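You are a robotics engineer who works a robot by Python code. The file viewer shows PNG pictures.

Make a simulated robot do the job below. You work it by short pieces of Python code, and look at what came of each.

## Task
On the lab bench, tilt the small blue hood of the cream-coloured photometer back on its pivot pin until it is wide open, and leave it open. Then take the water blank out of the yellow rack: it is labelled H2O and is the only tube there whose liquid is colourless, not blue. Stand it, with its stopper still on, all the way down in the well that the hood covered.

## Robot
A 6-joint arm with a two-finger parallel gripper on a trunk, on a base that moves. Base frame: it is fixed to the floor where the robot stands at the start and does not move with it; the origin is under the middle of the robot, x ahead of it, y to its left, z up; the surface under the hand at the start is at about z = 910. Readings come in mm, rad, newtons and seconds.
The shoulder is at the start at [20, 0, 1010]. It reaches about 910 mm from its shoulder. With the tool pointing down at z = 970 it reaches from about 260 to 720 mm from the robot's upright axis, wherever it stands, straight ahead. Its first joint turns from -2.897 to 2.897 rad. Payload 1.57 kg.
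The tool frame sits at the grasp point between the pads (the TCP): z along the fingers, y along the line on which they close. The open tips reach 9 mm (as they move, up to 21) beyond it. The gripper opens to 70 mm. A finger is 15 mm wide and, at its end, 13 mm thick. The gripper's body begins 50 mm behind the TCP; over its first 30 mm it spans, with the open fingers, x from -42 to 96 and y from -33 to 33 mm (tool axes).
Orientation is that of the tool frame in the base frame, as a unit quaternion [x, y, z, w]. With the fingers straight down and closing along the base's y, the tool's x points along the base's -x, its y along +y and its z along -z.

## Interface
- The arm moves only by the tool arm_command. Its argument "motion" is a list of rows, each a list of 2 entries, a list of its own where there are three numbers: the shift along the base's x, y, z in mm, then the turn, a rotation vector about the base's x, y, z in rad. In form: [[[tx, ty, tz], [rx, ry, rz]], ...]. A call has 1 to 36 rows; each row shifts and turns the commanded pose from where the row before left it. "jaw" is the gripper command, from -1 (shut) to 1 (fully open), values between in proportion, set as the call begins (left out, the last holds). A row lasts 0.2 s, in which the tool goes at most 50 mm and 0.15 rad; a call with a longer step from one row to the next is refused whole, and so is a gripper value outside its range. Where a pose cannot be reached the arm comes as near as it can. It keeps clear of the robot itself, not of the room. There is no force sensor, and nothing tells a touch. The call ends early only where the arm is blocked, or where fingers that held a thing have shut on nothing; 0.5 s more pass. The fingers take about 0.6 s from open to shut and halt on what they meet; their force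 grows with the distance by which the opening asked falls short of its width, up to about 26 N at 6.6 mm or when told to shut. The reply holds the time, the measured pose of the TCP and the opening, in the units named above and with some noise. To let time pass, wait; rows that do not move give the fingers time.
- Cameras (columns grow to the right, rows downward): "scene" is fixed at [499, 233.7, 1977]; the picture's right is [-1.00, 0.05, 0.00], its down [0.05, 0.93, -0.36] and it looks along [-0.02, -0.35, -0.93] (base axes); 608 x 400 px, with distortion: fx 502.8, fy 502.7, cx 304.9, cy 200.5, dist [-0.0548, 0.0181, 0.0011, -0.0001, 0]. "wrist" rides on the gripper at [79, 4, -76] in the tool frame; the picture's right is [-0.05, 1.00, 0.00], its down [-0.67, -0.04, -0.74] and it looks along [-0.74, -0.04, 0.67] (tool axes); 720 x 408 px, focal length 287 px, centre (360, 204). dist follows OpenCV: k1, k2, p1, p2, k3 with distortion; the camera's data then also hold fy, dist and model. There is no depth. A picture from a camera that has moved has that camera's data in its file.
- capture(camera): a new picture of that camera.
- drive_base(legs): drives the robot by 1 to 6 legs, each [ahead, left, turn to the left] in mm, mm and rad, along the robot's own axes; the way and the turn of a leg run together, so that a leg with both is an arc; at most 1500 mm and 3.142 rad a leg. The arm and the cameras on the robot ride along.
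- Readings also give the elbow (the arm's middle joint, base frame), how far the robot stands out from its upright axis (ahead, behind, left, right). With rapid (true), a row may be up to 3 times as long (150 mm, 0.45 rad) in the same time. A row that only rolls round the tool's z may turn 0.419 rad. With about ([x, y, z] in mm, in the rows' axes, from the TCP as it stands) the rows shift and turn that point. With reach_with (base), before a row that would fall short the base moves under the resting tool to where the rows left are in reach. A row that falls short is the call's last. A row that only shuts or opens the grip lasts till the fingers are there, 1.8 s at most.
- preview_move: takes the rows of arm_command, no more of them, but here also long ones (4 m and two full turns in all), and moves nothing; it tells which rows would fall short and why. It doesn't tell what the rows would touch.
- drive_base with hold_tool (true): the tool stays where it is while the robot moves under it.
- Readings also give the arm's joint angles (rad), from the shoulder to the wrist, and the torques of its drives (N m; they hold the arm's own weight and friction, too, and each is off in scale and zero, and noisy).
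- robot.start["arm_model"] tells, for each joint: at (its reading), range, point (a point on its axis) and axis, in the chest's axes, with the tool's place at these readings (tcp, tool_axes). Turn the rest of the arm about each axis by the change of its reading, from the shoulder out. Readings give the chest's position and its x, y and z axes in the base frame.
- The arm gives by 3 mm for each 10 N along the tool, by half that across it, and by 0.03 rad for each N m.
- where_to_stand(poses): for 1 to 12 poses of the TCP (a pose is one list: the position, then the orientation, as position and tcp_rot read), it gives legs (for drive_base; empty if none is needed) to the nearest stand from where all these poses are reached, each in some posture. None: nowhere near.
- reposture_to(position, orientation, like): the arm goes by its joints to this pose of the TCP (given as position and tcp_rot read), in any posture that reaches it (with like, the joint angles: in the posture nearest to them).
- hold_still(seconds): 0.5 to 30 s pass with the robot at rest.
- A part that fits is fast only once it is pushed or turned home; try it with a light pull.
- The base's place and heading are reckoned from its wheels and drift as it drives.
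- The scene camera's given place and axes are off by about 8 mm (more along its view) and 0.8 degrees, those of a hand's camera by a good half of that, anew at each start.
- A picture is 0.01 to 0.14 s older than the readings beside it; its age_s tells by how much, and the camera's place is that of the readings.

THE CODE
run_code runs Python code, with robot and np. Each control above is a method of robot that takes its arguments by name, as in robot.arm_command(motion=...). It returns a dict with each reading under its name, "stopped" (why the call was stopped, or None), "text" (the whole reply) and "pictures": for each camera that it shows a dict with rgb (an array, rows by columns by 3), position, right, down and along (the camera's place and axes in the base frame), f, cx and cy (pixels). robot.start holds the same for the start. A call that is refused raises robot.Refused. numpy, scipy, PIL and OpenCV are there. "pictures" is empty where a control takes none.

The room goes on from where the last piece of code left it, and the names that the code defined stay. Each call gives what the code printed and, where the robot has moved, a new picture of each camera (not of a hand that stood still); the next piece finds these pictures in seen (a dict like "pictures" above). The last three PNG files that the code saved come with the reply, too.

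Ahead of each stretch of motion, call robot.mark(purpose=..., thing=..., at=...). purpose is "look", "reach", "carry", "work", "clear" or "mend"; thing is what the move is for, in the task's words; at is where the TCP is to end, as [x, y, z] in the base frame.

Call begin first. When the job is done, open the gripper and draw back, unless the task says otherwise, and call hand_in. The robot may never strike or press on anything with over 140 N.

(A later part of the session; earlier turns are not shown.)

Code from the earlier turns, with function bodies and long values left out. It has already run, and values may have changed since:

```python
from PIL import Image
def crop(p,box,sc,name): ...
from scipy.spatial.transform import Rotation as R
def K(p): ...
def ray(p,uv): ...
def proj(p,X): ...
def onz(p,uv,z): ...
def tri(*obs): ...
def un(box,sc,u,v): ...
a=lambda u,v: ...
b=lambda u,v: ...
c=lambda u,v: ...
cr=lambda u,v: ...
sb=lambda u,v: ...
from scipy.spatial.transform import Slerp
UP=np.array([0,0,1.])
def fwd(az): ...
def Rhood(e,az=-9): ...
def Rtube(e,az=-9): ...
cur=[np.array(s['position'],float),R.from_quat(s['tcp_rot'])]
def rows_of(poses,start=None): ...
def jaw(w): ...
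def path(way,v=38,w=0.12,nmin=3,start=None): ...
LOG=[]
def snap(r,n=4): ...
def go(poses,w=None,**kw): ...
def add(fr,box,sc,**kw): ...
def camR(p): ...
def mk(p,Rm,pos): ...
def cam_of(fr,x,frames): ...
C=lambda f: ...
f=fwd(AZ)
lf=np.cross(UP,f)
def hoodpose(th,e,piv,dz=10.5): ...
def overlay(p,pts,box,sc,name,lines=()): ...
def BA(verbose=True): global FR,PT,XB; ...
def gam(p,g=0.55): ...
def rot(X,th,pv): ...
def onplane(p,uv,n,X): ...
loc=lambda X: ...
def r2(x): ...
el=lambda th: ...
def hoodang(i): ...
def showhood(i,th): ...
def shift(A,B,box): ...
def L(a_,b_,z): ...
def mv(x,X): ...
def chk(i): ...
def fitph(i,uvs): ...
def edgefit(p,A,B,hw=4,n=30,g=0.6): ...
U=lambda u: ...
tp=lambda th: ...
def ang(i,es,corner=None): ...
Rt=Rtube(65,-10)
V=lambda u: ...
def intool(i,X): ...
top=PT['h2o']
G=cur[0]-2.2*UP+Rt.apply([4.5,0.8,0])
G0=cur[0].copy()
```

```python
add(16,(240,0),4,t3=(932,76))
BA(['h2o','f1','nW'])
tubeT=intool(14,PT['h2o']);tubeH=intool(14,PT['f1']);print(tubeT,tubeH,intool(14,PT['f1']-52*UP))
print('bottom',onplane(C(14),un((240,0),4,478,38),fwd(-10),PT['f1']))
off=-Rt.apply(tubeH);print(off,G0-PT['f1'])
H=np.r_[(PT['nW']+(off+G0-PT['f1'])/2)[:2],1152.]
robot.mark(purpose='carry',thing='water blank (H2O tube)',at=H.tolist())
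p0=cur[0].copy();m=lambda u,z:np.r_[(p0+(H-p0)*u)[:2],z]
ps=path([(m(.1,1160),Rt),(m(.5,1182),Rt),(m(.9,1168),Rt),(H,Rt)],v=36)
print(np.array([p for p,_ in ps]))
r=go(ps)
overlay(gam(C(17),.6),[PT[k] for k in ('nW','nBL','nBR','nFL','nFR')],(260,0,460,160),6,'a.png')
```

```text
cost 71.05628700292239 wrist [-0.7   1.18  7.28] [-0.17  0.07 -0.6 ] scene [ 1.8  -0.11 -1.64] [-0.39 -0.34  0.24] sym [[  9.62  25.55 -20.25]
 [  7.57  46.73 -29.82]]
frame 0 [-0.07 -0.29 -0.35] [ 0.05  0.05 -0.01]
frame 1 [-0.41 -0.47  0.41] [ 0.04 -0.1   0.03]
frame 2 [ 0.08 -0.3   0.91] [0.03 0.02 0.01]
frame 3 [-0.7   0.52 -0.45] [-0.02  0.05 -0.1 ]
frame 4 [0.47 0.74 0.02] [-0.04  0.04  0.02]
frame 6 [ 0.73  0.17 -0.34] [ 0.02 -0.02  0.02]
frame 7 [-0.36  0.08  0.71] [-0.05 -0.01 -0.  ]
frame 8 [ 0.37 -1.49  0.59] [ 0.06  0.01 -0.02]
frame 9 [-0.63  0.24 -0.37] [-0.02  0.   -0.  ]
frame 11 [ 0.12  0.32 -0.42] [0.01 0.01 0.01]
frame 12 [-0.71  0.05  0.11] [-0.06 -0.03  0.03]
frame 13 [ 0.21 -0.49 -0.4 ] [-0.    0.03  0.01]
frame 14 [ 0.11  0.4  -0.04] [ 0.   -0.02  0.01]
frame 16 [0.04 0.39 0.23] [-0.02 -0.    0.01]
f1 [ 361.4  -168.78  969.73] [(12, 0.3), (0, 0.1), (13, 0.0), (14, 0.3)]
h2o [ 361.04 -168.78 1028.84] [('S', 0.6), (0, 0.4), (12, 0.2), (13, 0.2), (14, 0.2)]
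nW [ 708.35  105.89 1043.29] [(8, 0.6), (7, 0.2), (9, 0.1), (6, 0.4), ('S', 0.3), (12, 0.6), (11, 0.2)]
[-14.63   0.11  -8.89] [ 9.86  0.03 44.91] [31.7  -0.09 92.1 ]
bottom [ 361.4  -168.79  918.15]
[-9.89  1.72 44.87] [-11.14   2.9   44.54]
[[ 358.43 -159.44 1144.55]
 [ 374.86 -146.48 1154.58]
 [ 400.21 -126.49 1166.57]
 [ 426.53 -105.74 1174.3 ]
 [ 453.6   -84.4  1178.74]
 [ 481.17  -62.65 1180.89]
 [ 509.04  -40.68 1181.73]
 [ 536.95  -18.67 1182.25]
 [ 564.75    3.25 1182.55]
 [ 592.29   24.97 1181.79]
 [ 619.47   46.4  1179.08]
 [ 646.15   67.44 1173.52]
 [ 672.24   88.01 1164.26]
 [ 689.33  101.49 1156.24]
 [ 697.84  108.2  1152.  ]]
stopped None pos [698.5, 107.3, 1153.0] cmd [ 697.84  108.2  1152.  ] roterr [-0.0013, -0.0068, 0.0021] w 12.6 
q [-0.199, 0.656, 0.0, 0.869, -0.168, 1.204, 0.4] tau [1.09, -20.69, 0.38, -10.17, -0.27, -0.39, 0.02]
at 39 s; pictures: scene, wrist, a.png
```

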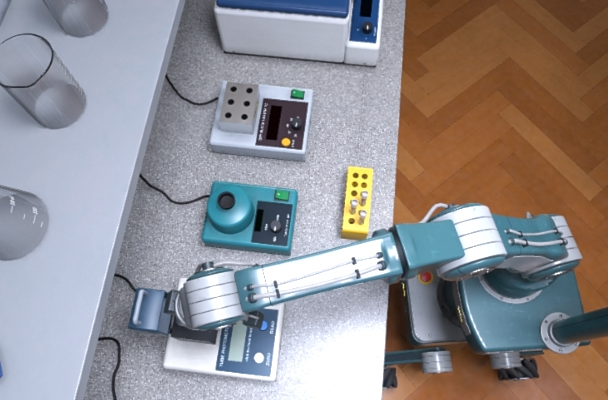

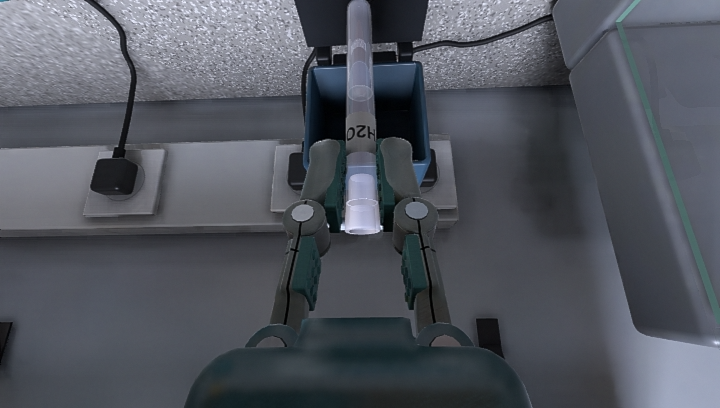

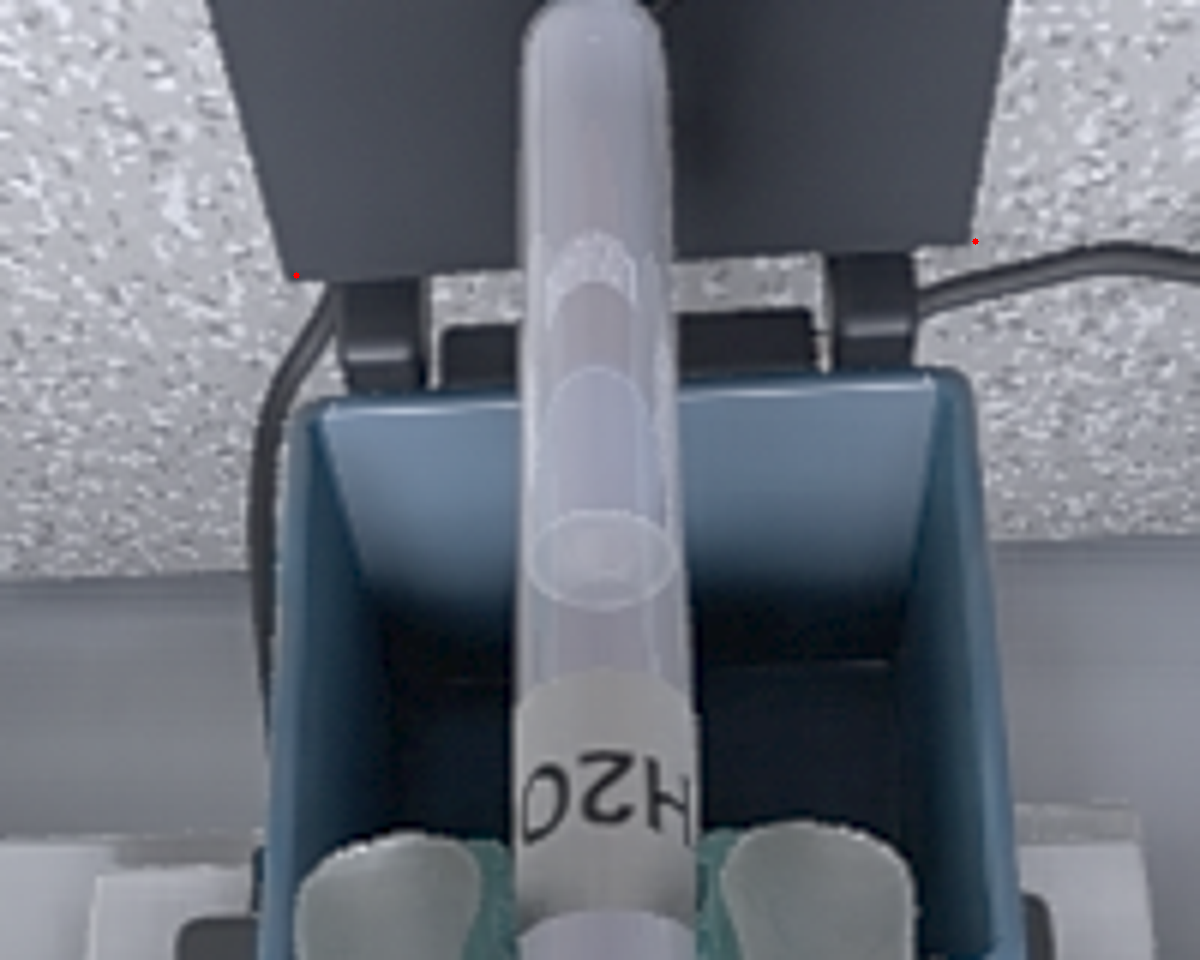

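```python
add(17,(260,0),6,nBR=(290,283),nBL=(971,243))
crop(gam(LOG[16]['wrist'],.55),(530,120,670,280),6,'b.png')
BA(['nW','nBL','nBR','nFL','nFR'])
def toworld(i,X):
    p=C(i);T=C('T');return camR(p).apply(camR(T).inv().apply(np.array(X)-T['position']))+p['position']
tubeT=intool(14,PT['h2o']);tubeB=intool(14,np.r_[PT['f1'][:2],918.])
print('top',toworld(17,tubeT),'bottom',toworld(17,tubeB),'well',PT['nW'])
circ=lambda c_,r_:[c_+r_*np.array([np.cos(t),np.sin(t),0]) for t in np.linspace(0,2*np.pi,24,endpoint=False)]
overlay(gam(C(17),.45),circ(PT['nW'],7.2),(325,0,395,50),16,'a.png',lines=[(PT['nW']+s_*6*lf,PT['nW']+s_*6*lf+100*UP) for s_ in(-1,1)])
```

```text
cost 71.2673123586004 wrist [-0.66  1.05  7.06] [-0.18  0.05 -0.58] scene [ 1.67 -0.31 -1.65] [-0.39 -0.33  0.28] sym [[  9.57  25.67 -20.05]
 [  7.6   46.89 -29.72]]
frame 0 [-0.07 -0.32 -0.34] [ 0.05  0.05 -0.01]
frame 1 [-0.42 -0.47  0.44] [ 0.04 -0.1   0.03]
frame 2 [ 0.07 -0.27  0.93] [0.03 0.02 0.01]
frame 3 [-0.73  0.56 -0.43] [-0.02  0.05 -0.1 ]
frame 4 [0.47 0.73 0.02] [-0.04  0.04  0.02]
frame 6 [ 0.74  0.16 -0.38] [ 0.02 -0.02  0.02]
frame 7 [-0.37  0.07  0.69] [-0.05 -0.   -0.  ]
frame 8 [ 0.38 -1.51  0.59] [ 0.06  0.01 -0.02]
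frame 9 [-0.63  0.22 -0.4 ] [-0.02  0.   -0.  ]
frame 11 [ 0.13  0.3  -0.43] [0.01 0.01 0.01]
frame 12 [-0.75  0.09  0.1 ] [-0.08 -0.04  0.03]
frame 13 [ 0.17 -0.43 -0.39] [-0.01  0.03  0.01]
frame 14 [ 0.07  0.46 -0.03] [-0.   -0.02  0.01]
frame 16 [-0.    0.42  0.27] [-0.02 -0.    0.01]
frame 17 [ 0.21 -0.14 -0.04] [0.01 0.01 0.01]
nBL [ 746.82  135.36 1042.48] [(8, 0.5), (7, 0.6), (9, 0.3), (6, 0.2), ('S', 0.4), (11, 0.3), (17, 0.1)]
nBR [ 735.28   66.38 1042.78] [(7, 0.2), (9, 0.1), (6, 0.3), ('S', 0.1), (12, 0.2), (17, 0.1)]
nFL [ 677.67  146.47 1042.86] [(8, 1.2), (7, 0.3), (6, 0.7), ('S', 0.3), (12, 0.7), (11, 0.2)]
nFR [ 666.98   77.46 1042.18] [('S', 0.0), (12, 0.0)]
nW [ 708.23  105.63 1043.44] [(8, 0.6), (7, 0.2), (9, 0.1), (6, 0.4), ('S', 0.3), (12, 0.6), (11, 0.2)]
top [ 706.35  105.47 1166.78] bottom [ 707.46  105.12 1055.94] well [ 708.23  105.63 1043.44]
at 39 s; pictures: b.png, a.png
```

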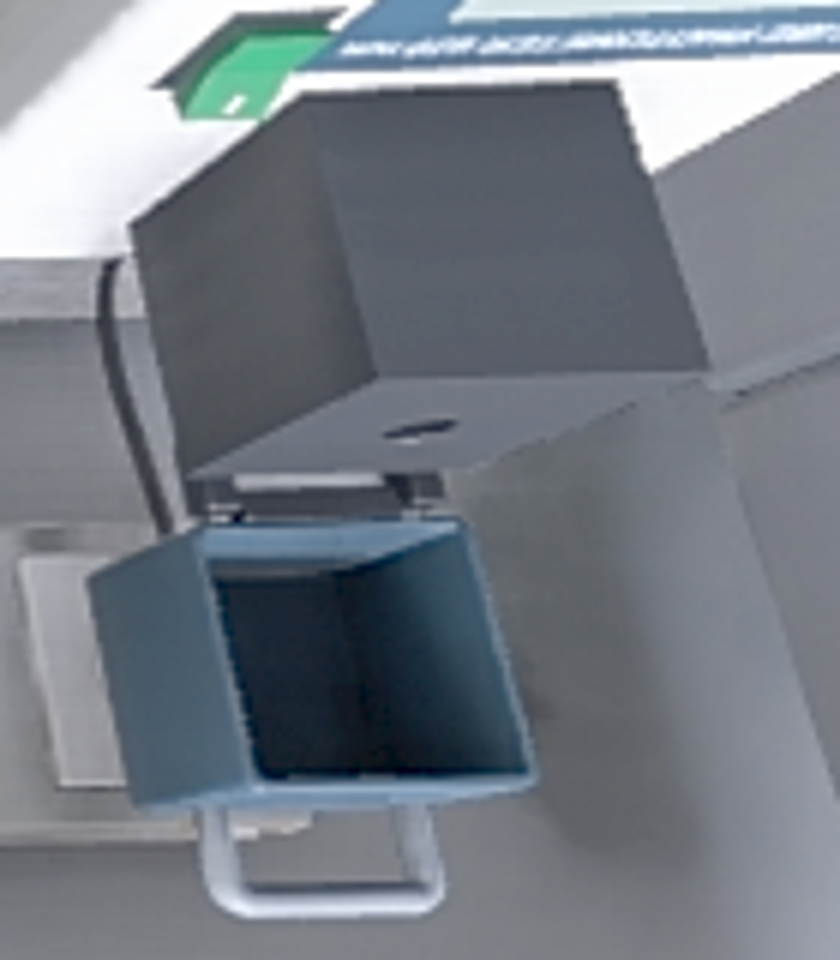

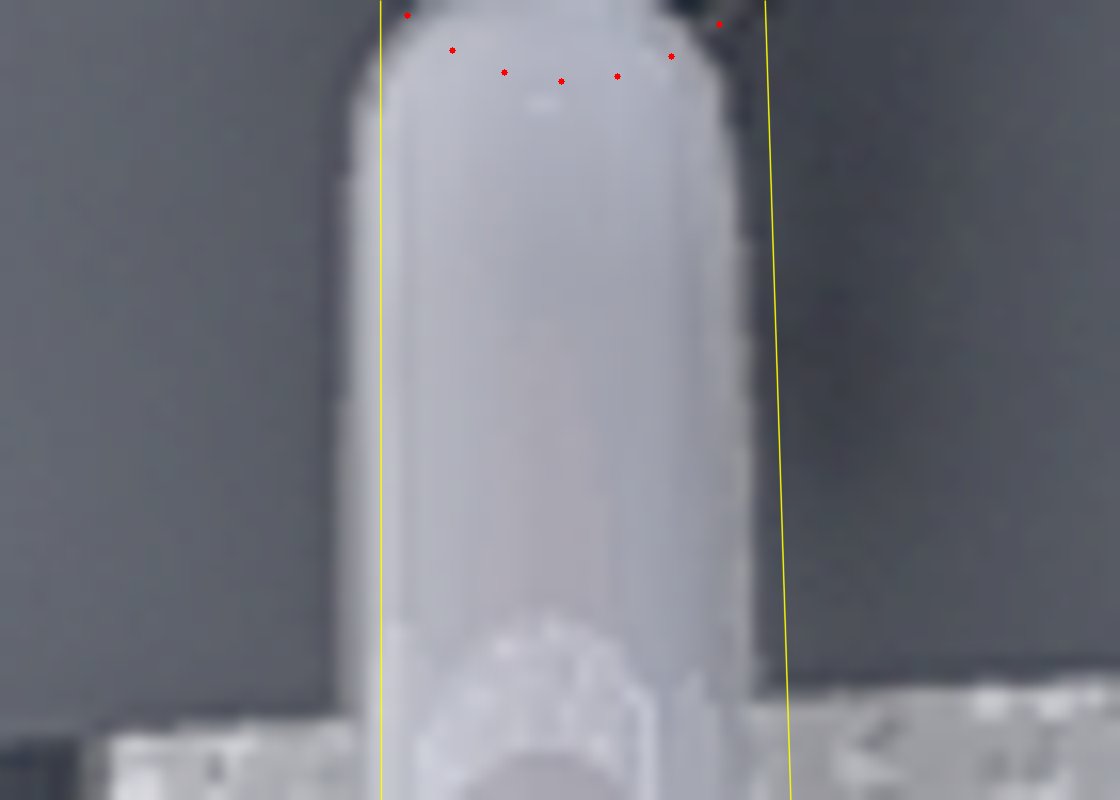

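```python
Ri=R.from_rotvec([0.002,0.007,0])*Rt
H2=cur[0]+1.35*f+0.85*lf
sl=Slerp([0,1],R.concatenate([Rt,Ri]));p0=cur[0].copy()
ps=[(p0+(H2-p0)*u-UP*d,sl(u)) for u,d in ((.5,1.5),(1,4.5),(1,8),(1,12),(1,16),(1,20),(1,24),(1,28),(1,30))]
robot.mark(purpose='carry',thing='water blank (H2O tube) into the well',at=ps[-1][0].tolist())
r=go(ps);chk(18)
overlay(gam(C(18),.5),circ(PT['nW'],7.2)+[PT['nBL'],PT['nBR']],(270,0,450,130),7,'a.png')
crop(gam(LOG[-1]['wrist'],.8),(240,0,560,260),4,'b.png')
```

```text
stopped None pos [698.4, 108.0, 1121.3] cmd [ 699.31  108.81 1122.  ] roterr [-0.0038, -0.0015, -0.0003] w 12.6 
q [-0.199, 0.66, 0.0, 0.946, -0.171, 1.136, 0.414] tau [0.56, -20.66, 0.48, -9.98, -0.32, -0.56, 0.09]
zero [ 0.05 -0.87  0.99]; read [ 0.61 -1.43  0.63]; pFL [ 0.17 -1.05  0.98]; pBL [ 0.01 -0.57  0.99]; dFL [-0.06 -0.68  1.  ]; rear [ 0.16 -0.05  0.99];
at 41 s; pictures: scene, wrist, a.png, b.png
```

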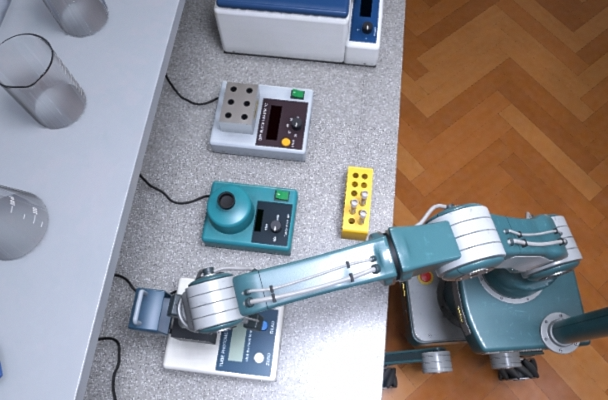

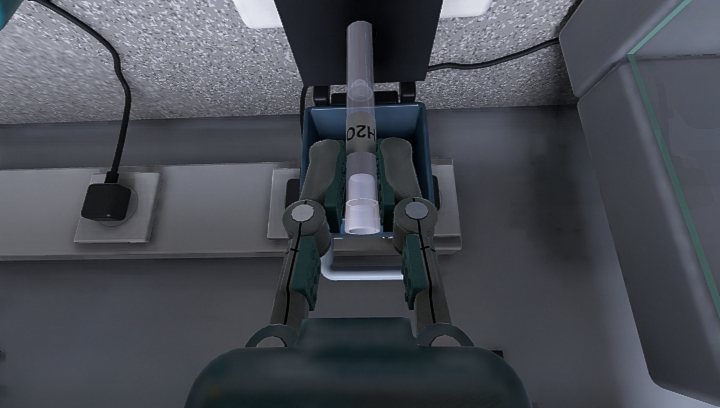

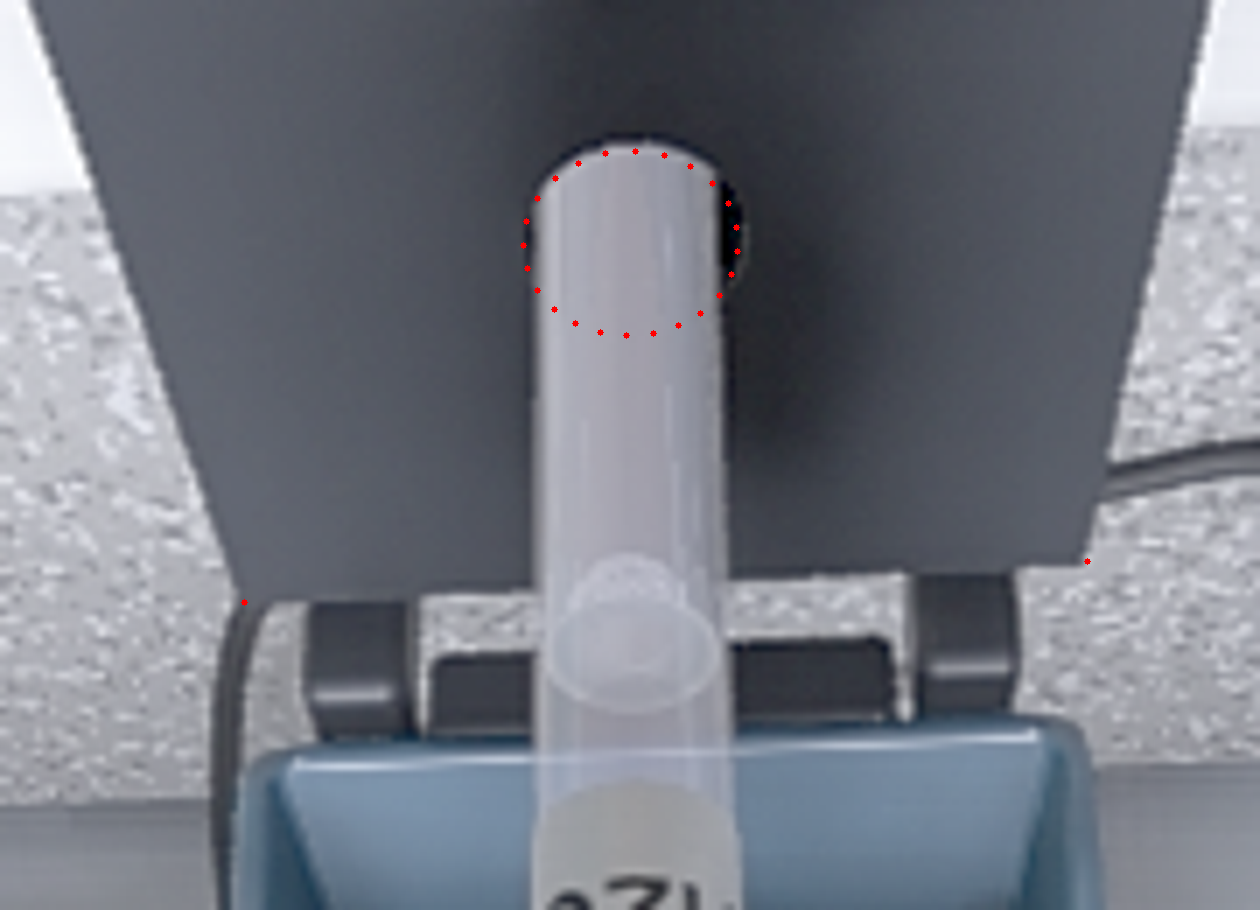

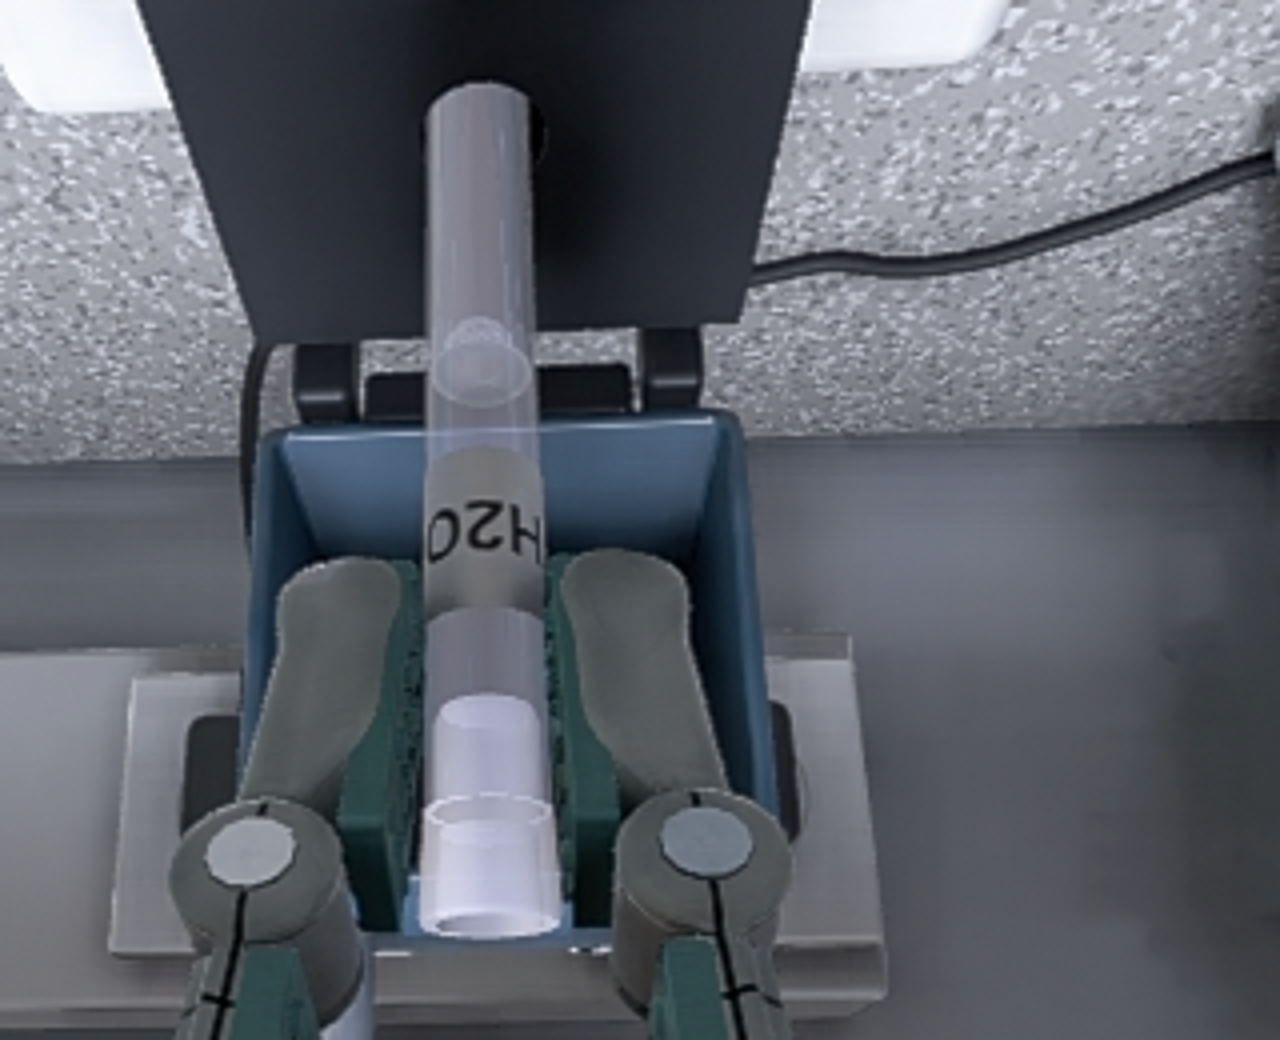

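```python
p0=cur[0].copy()
ps=[(p0+0.6*lf*min(1,d/8)-UP*d,Ri) for d in (2,7,14,22,29,35,40,43.5,46,47.5)]
robot.mark(purpose='carry',thing='water blank (H2O tube) into the well',at=ps[-1][0].tolist())
r=go(ps);chk(19)
print(shift(LOG[18]['wrist']['rgb'],LOG[-1]['wrist']['rgb'],(346,195,380,232)))
overlay(gam(C(19),.6),circ(PT['nW'],7.2)+[PT[k] for k in ('nBL','nBR','nFL','nFR')],(240,0,560,260),4,'a.png')
```

```text
stopped None pos [699.2, 108.2, 1074.8] cmd [ 699.41  109.4  1074.5 ] roterr [-0.0038, -0.0015, -0.0003] w 12.6 
q [-0.199, 0.66, 0.0, 1.079, -0.183, 1.005, 0.44] tau [0.52, -21.18, 0.4, -9.94, -0.36, -0.52, 0.03]
zero [ 0.04 -0.87  0.99]; read [ 3.14 16.73  0.15]; pFL [ 0.18 -1.06  0.98]; pBL [ 0.   -0.56  0.99]; dFL [-0.06 -0.67  0.99]; rear [ 0.08 -0.04  1.  ]; 
[-0.01  0.02  0.99]
at 43 s; pictures: scene, wrist, a.png
```

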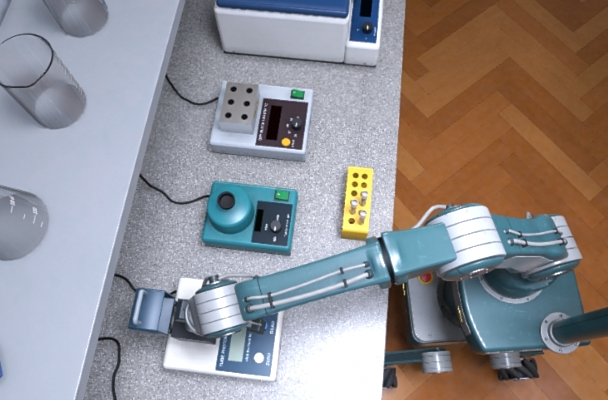

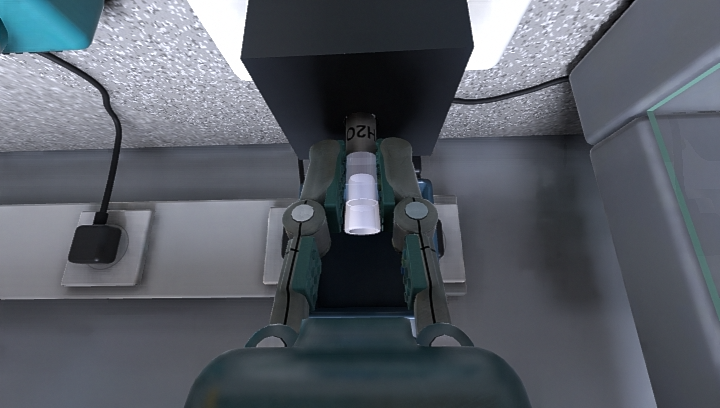

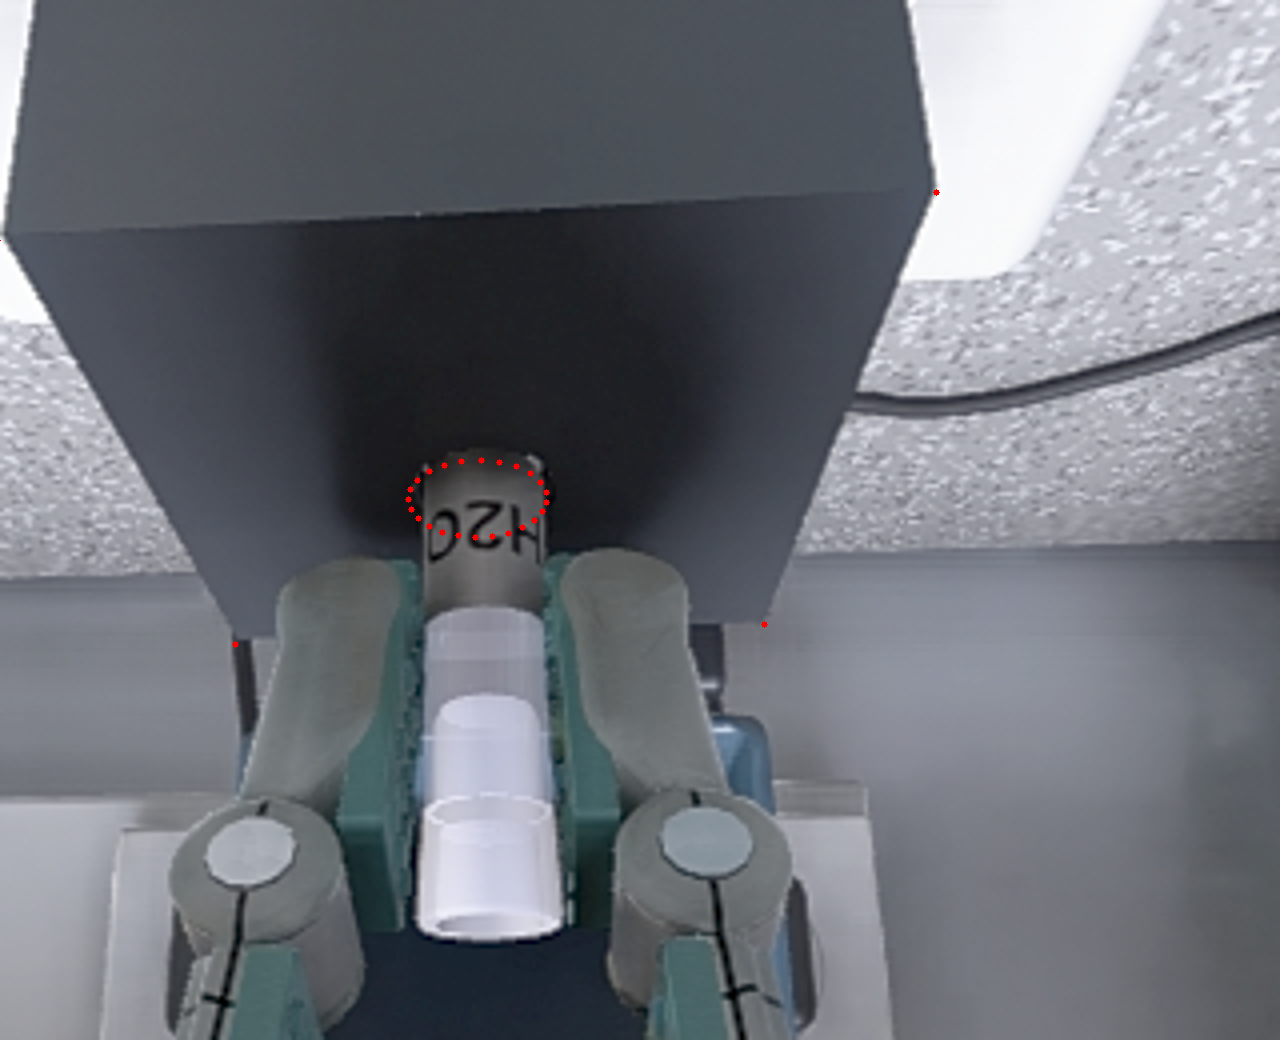

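```python
p0=cur[0].copy()
ps=[(p0-UP*d,Ri) for d in (1.5,3.5,5.2,6.5)]
robot.mark(purpose='carry',thing='water blank (H2O tube) into the well',at=ps[-1][0].tolist())
r=go(ps);chk(20)
print(shift(LOG[18]['wrist']['rgb'],LOG[-1]['wrist']['rgb'],(346,195,380,232)))
overlay(gam(C(20),.6),circ(PT['nW'],7.2)+[PT[k] for k in ('nBL','nBR','nFL','nFR')],(220,0,540,260),4,'a.png')
```

```text
stopped None pos [698.5, 107.5, 1071.8] cmd [ 699.41  109.4  1068.  ] roterr [-0.004, -0.0035, -0.0003] w 12.6 
q [-0.199, 0.656, 0.0, 1.096, -0.187, 0.99, 0.443] tau [0.21, -17.9, 0.28, -7.34, -0.18, -0.13, 0.07]
zero [ 0.05 -0.87  0.99]; read [-3.41 -1.2   0.39]; pFL [ 0.18 -1.07  0.98]; pBL [-0.01 -0.57  0.99]; dFL [-0.04 -0.68  1.  ]; rear [ 0.1  -0.02  1.  ]; 
[-0.03 -0.03  0.99]
at 44 s; pictures: scene, wrist, a.png
```

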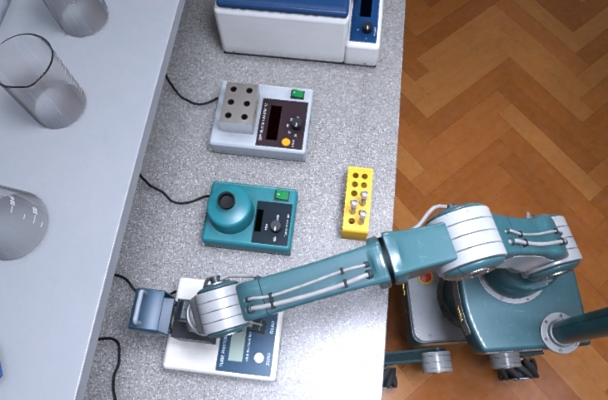

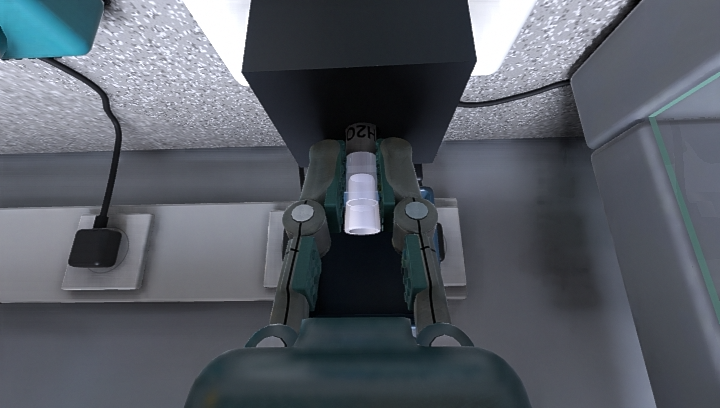

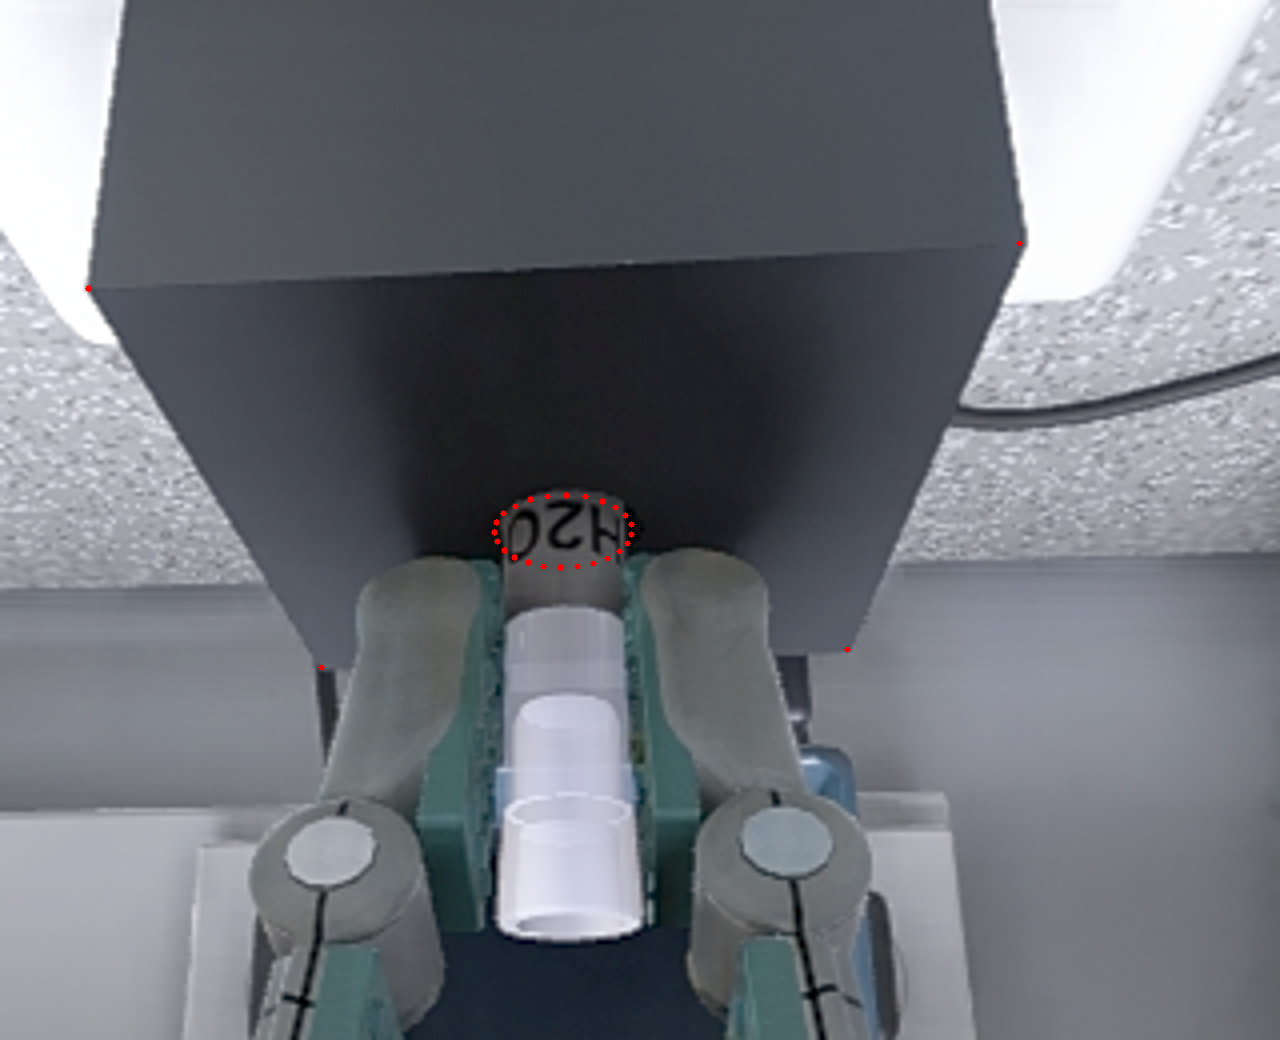

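```python
p0=cur[0].copy();bk=-np.cos(np.radians(45))*f+np.sin(np.radians(45))*UP
end=p0-125*f+70*UP
ps=[(p0+UP*u,Ri) for u in (1,2,2.5)]+path([(p0+2.5*UP+30*bk,Ri),(end,Ri)],v=24,start=[p0+2.5*UP,Ri])
robot.mark(purpose='clear',thing='water blank (H2O tube) in the well',at=end.tolist())
r=go(ps,w=40);chk(21)
topw=np.r_[PT['nW'][:2],1043-70+111]
overlay(gam(C(21),.6),[topw]+[PT[k] for k in ('nBL','nBR','nFL','nFR')],(260,60,460,260),5,'a.png');Image.open('a.png').rotate(180).save('a.png')
im=np.hstack([LOG[i]['scene']['rgb'][60:400,110:400] for i in (0,21)]);Image.fromarray(im).resize((1450,850),Image.BICUBIC).save('b.png')
print('hood',shift(LOG[12]['scene']['rgb'],LOG[21]['scene']['rgb'],(124,284,168,338)))
```

```text
stopped None pos [576.0, 128.9, 1138.8] cmd [ 576.2   130.46 1138.  ] roterr [-0.0065, -0.0052, 0.0013] w 40.0 
q [-0.291, 0.283, 0.0, 1.485, -0.23, 0.991, 0.553] tau [0.65, -14.65, 0.37, -10.3, -0.25, -0.32, 0.0]
zero [ 0.14 -0.57  0.97]; read [2.84 2.03 0.47]; pFL [ 0.13 -1.14  0.96]; pBL [ 0.03 -0.54  0.99]; dFL [-0.13 -0.61  0.98]; rear [0.01 0.02 1.  ]; 
hood [-0.01 -0.    1.  ]
at 47 s; pictures: scene, wrist, a.png, b.png
```

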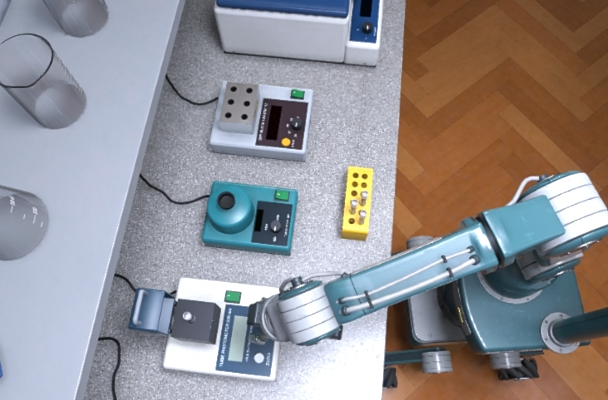

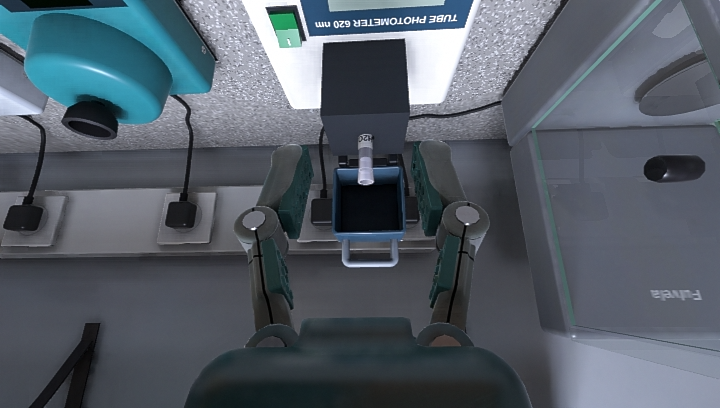

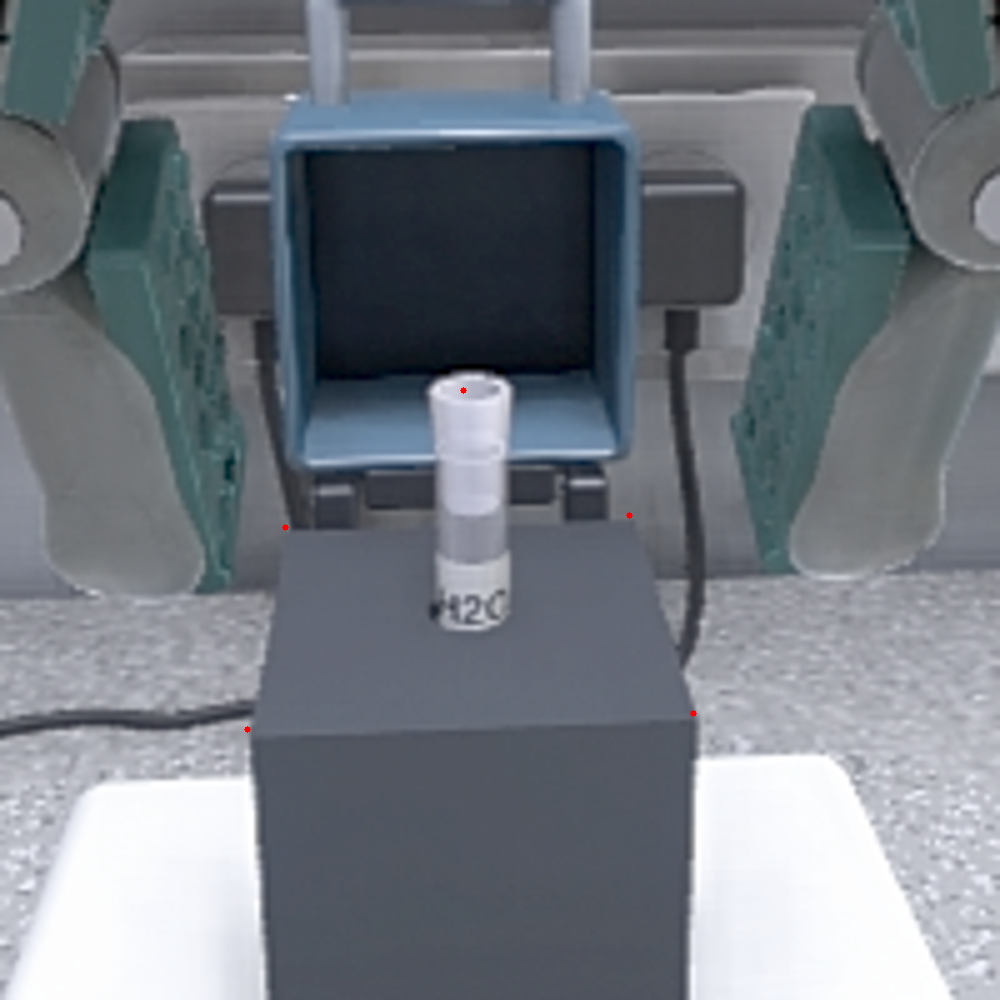

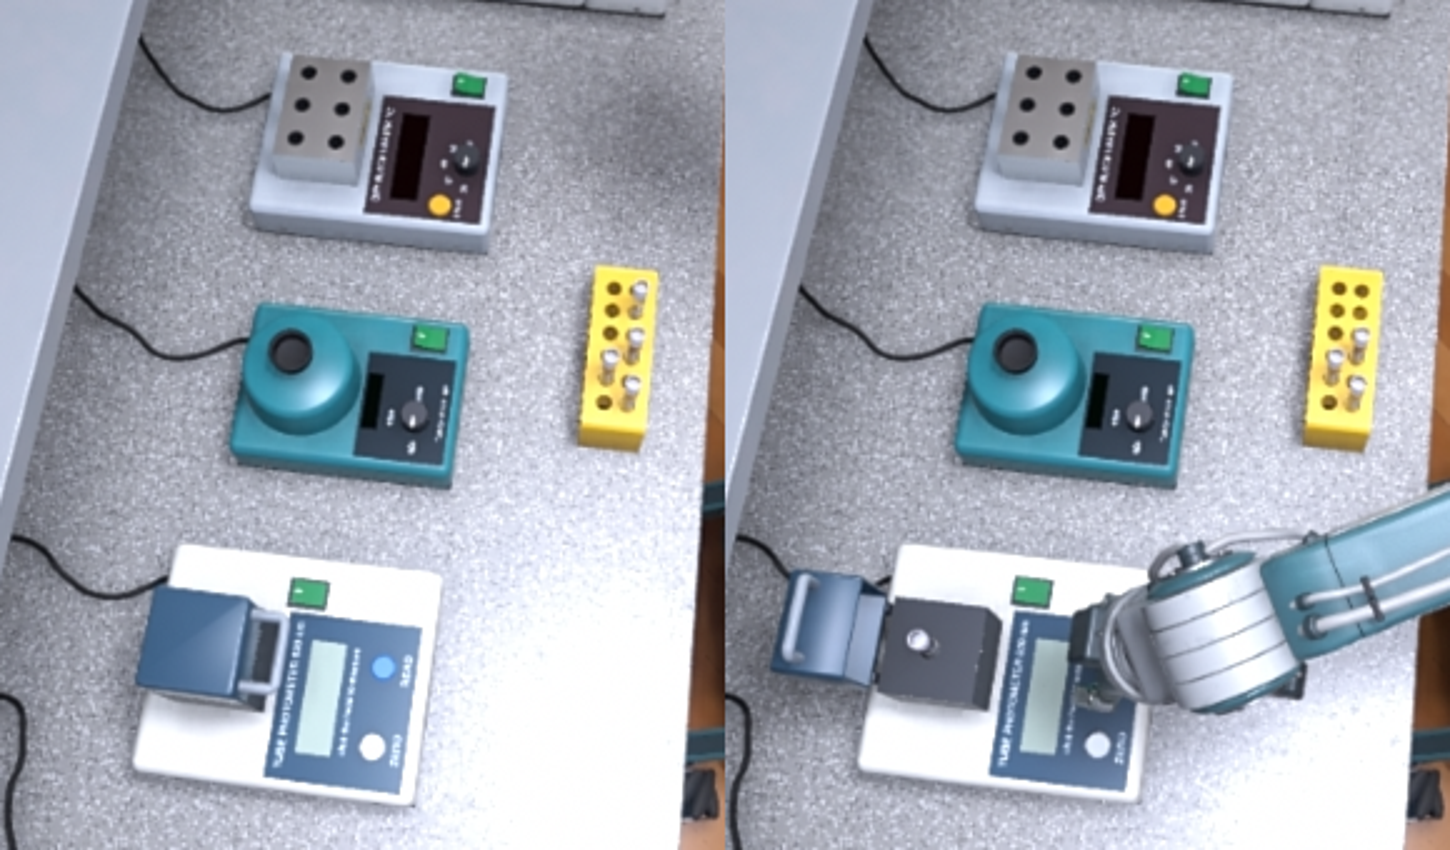

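Request:
hand_in()

```text
Handed in.
```

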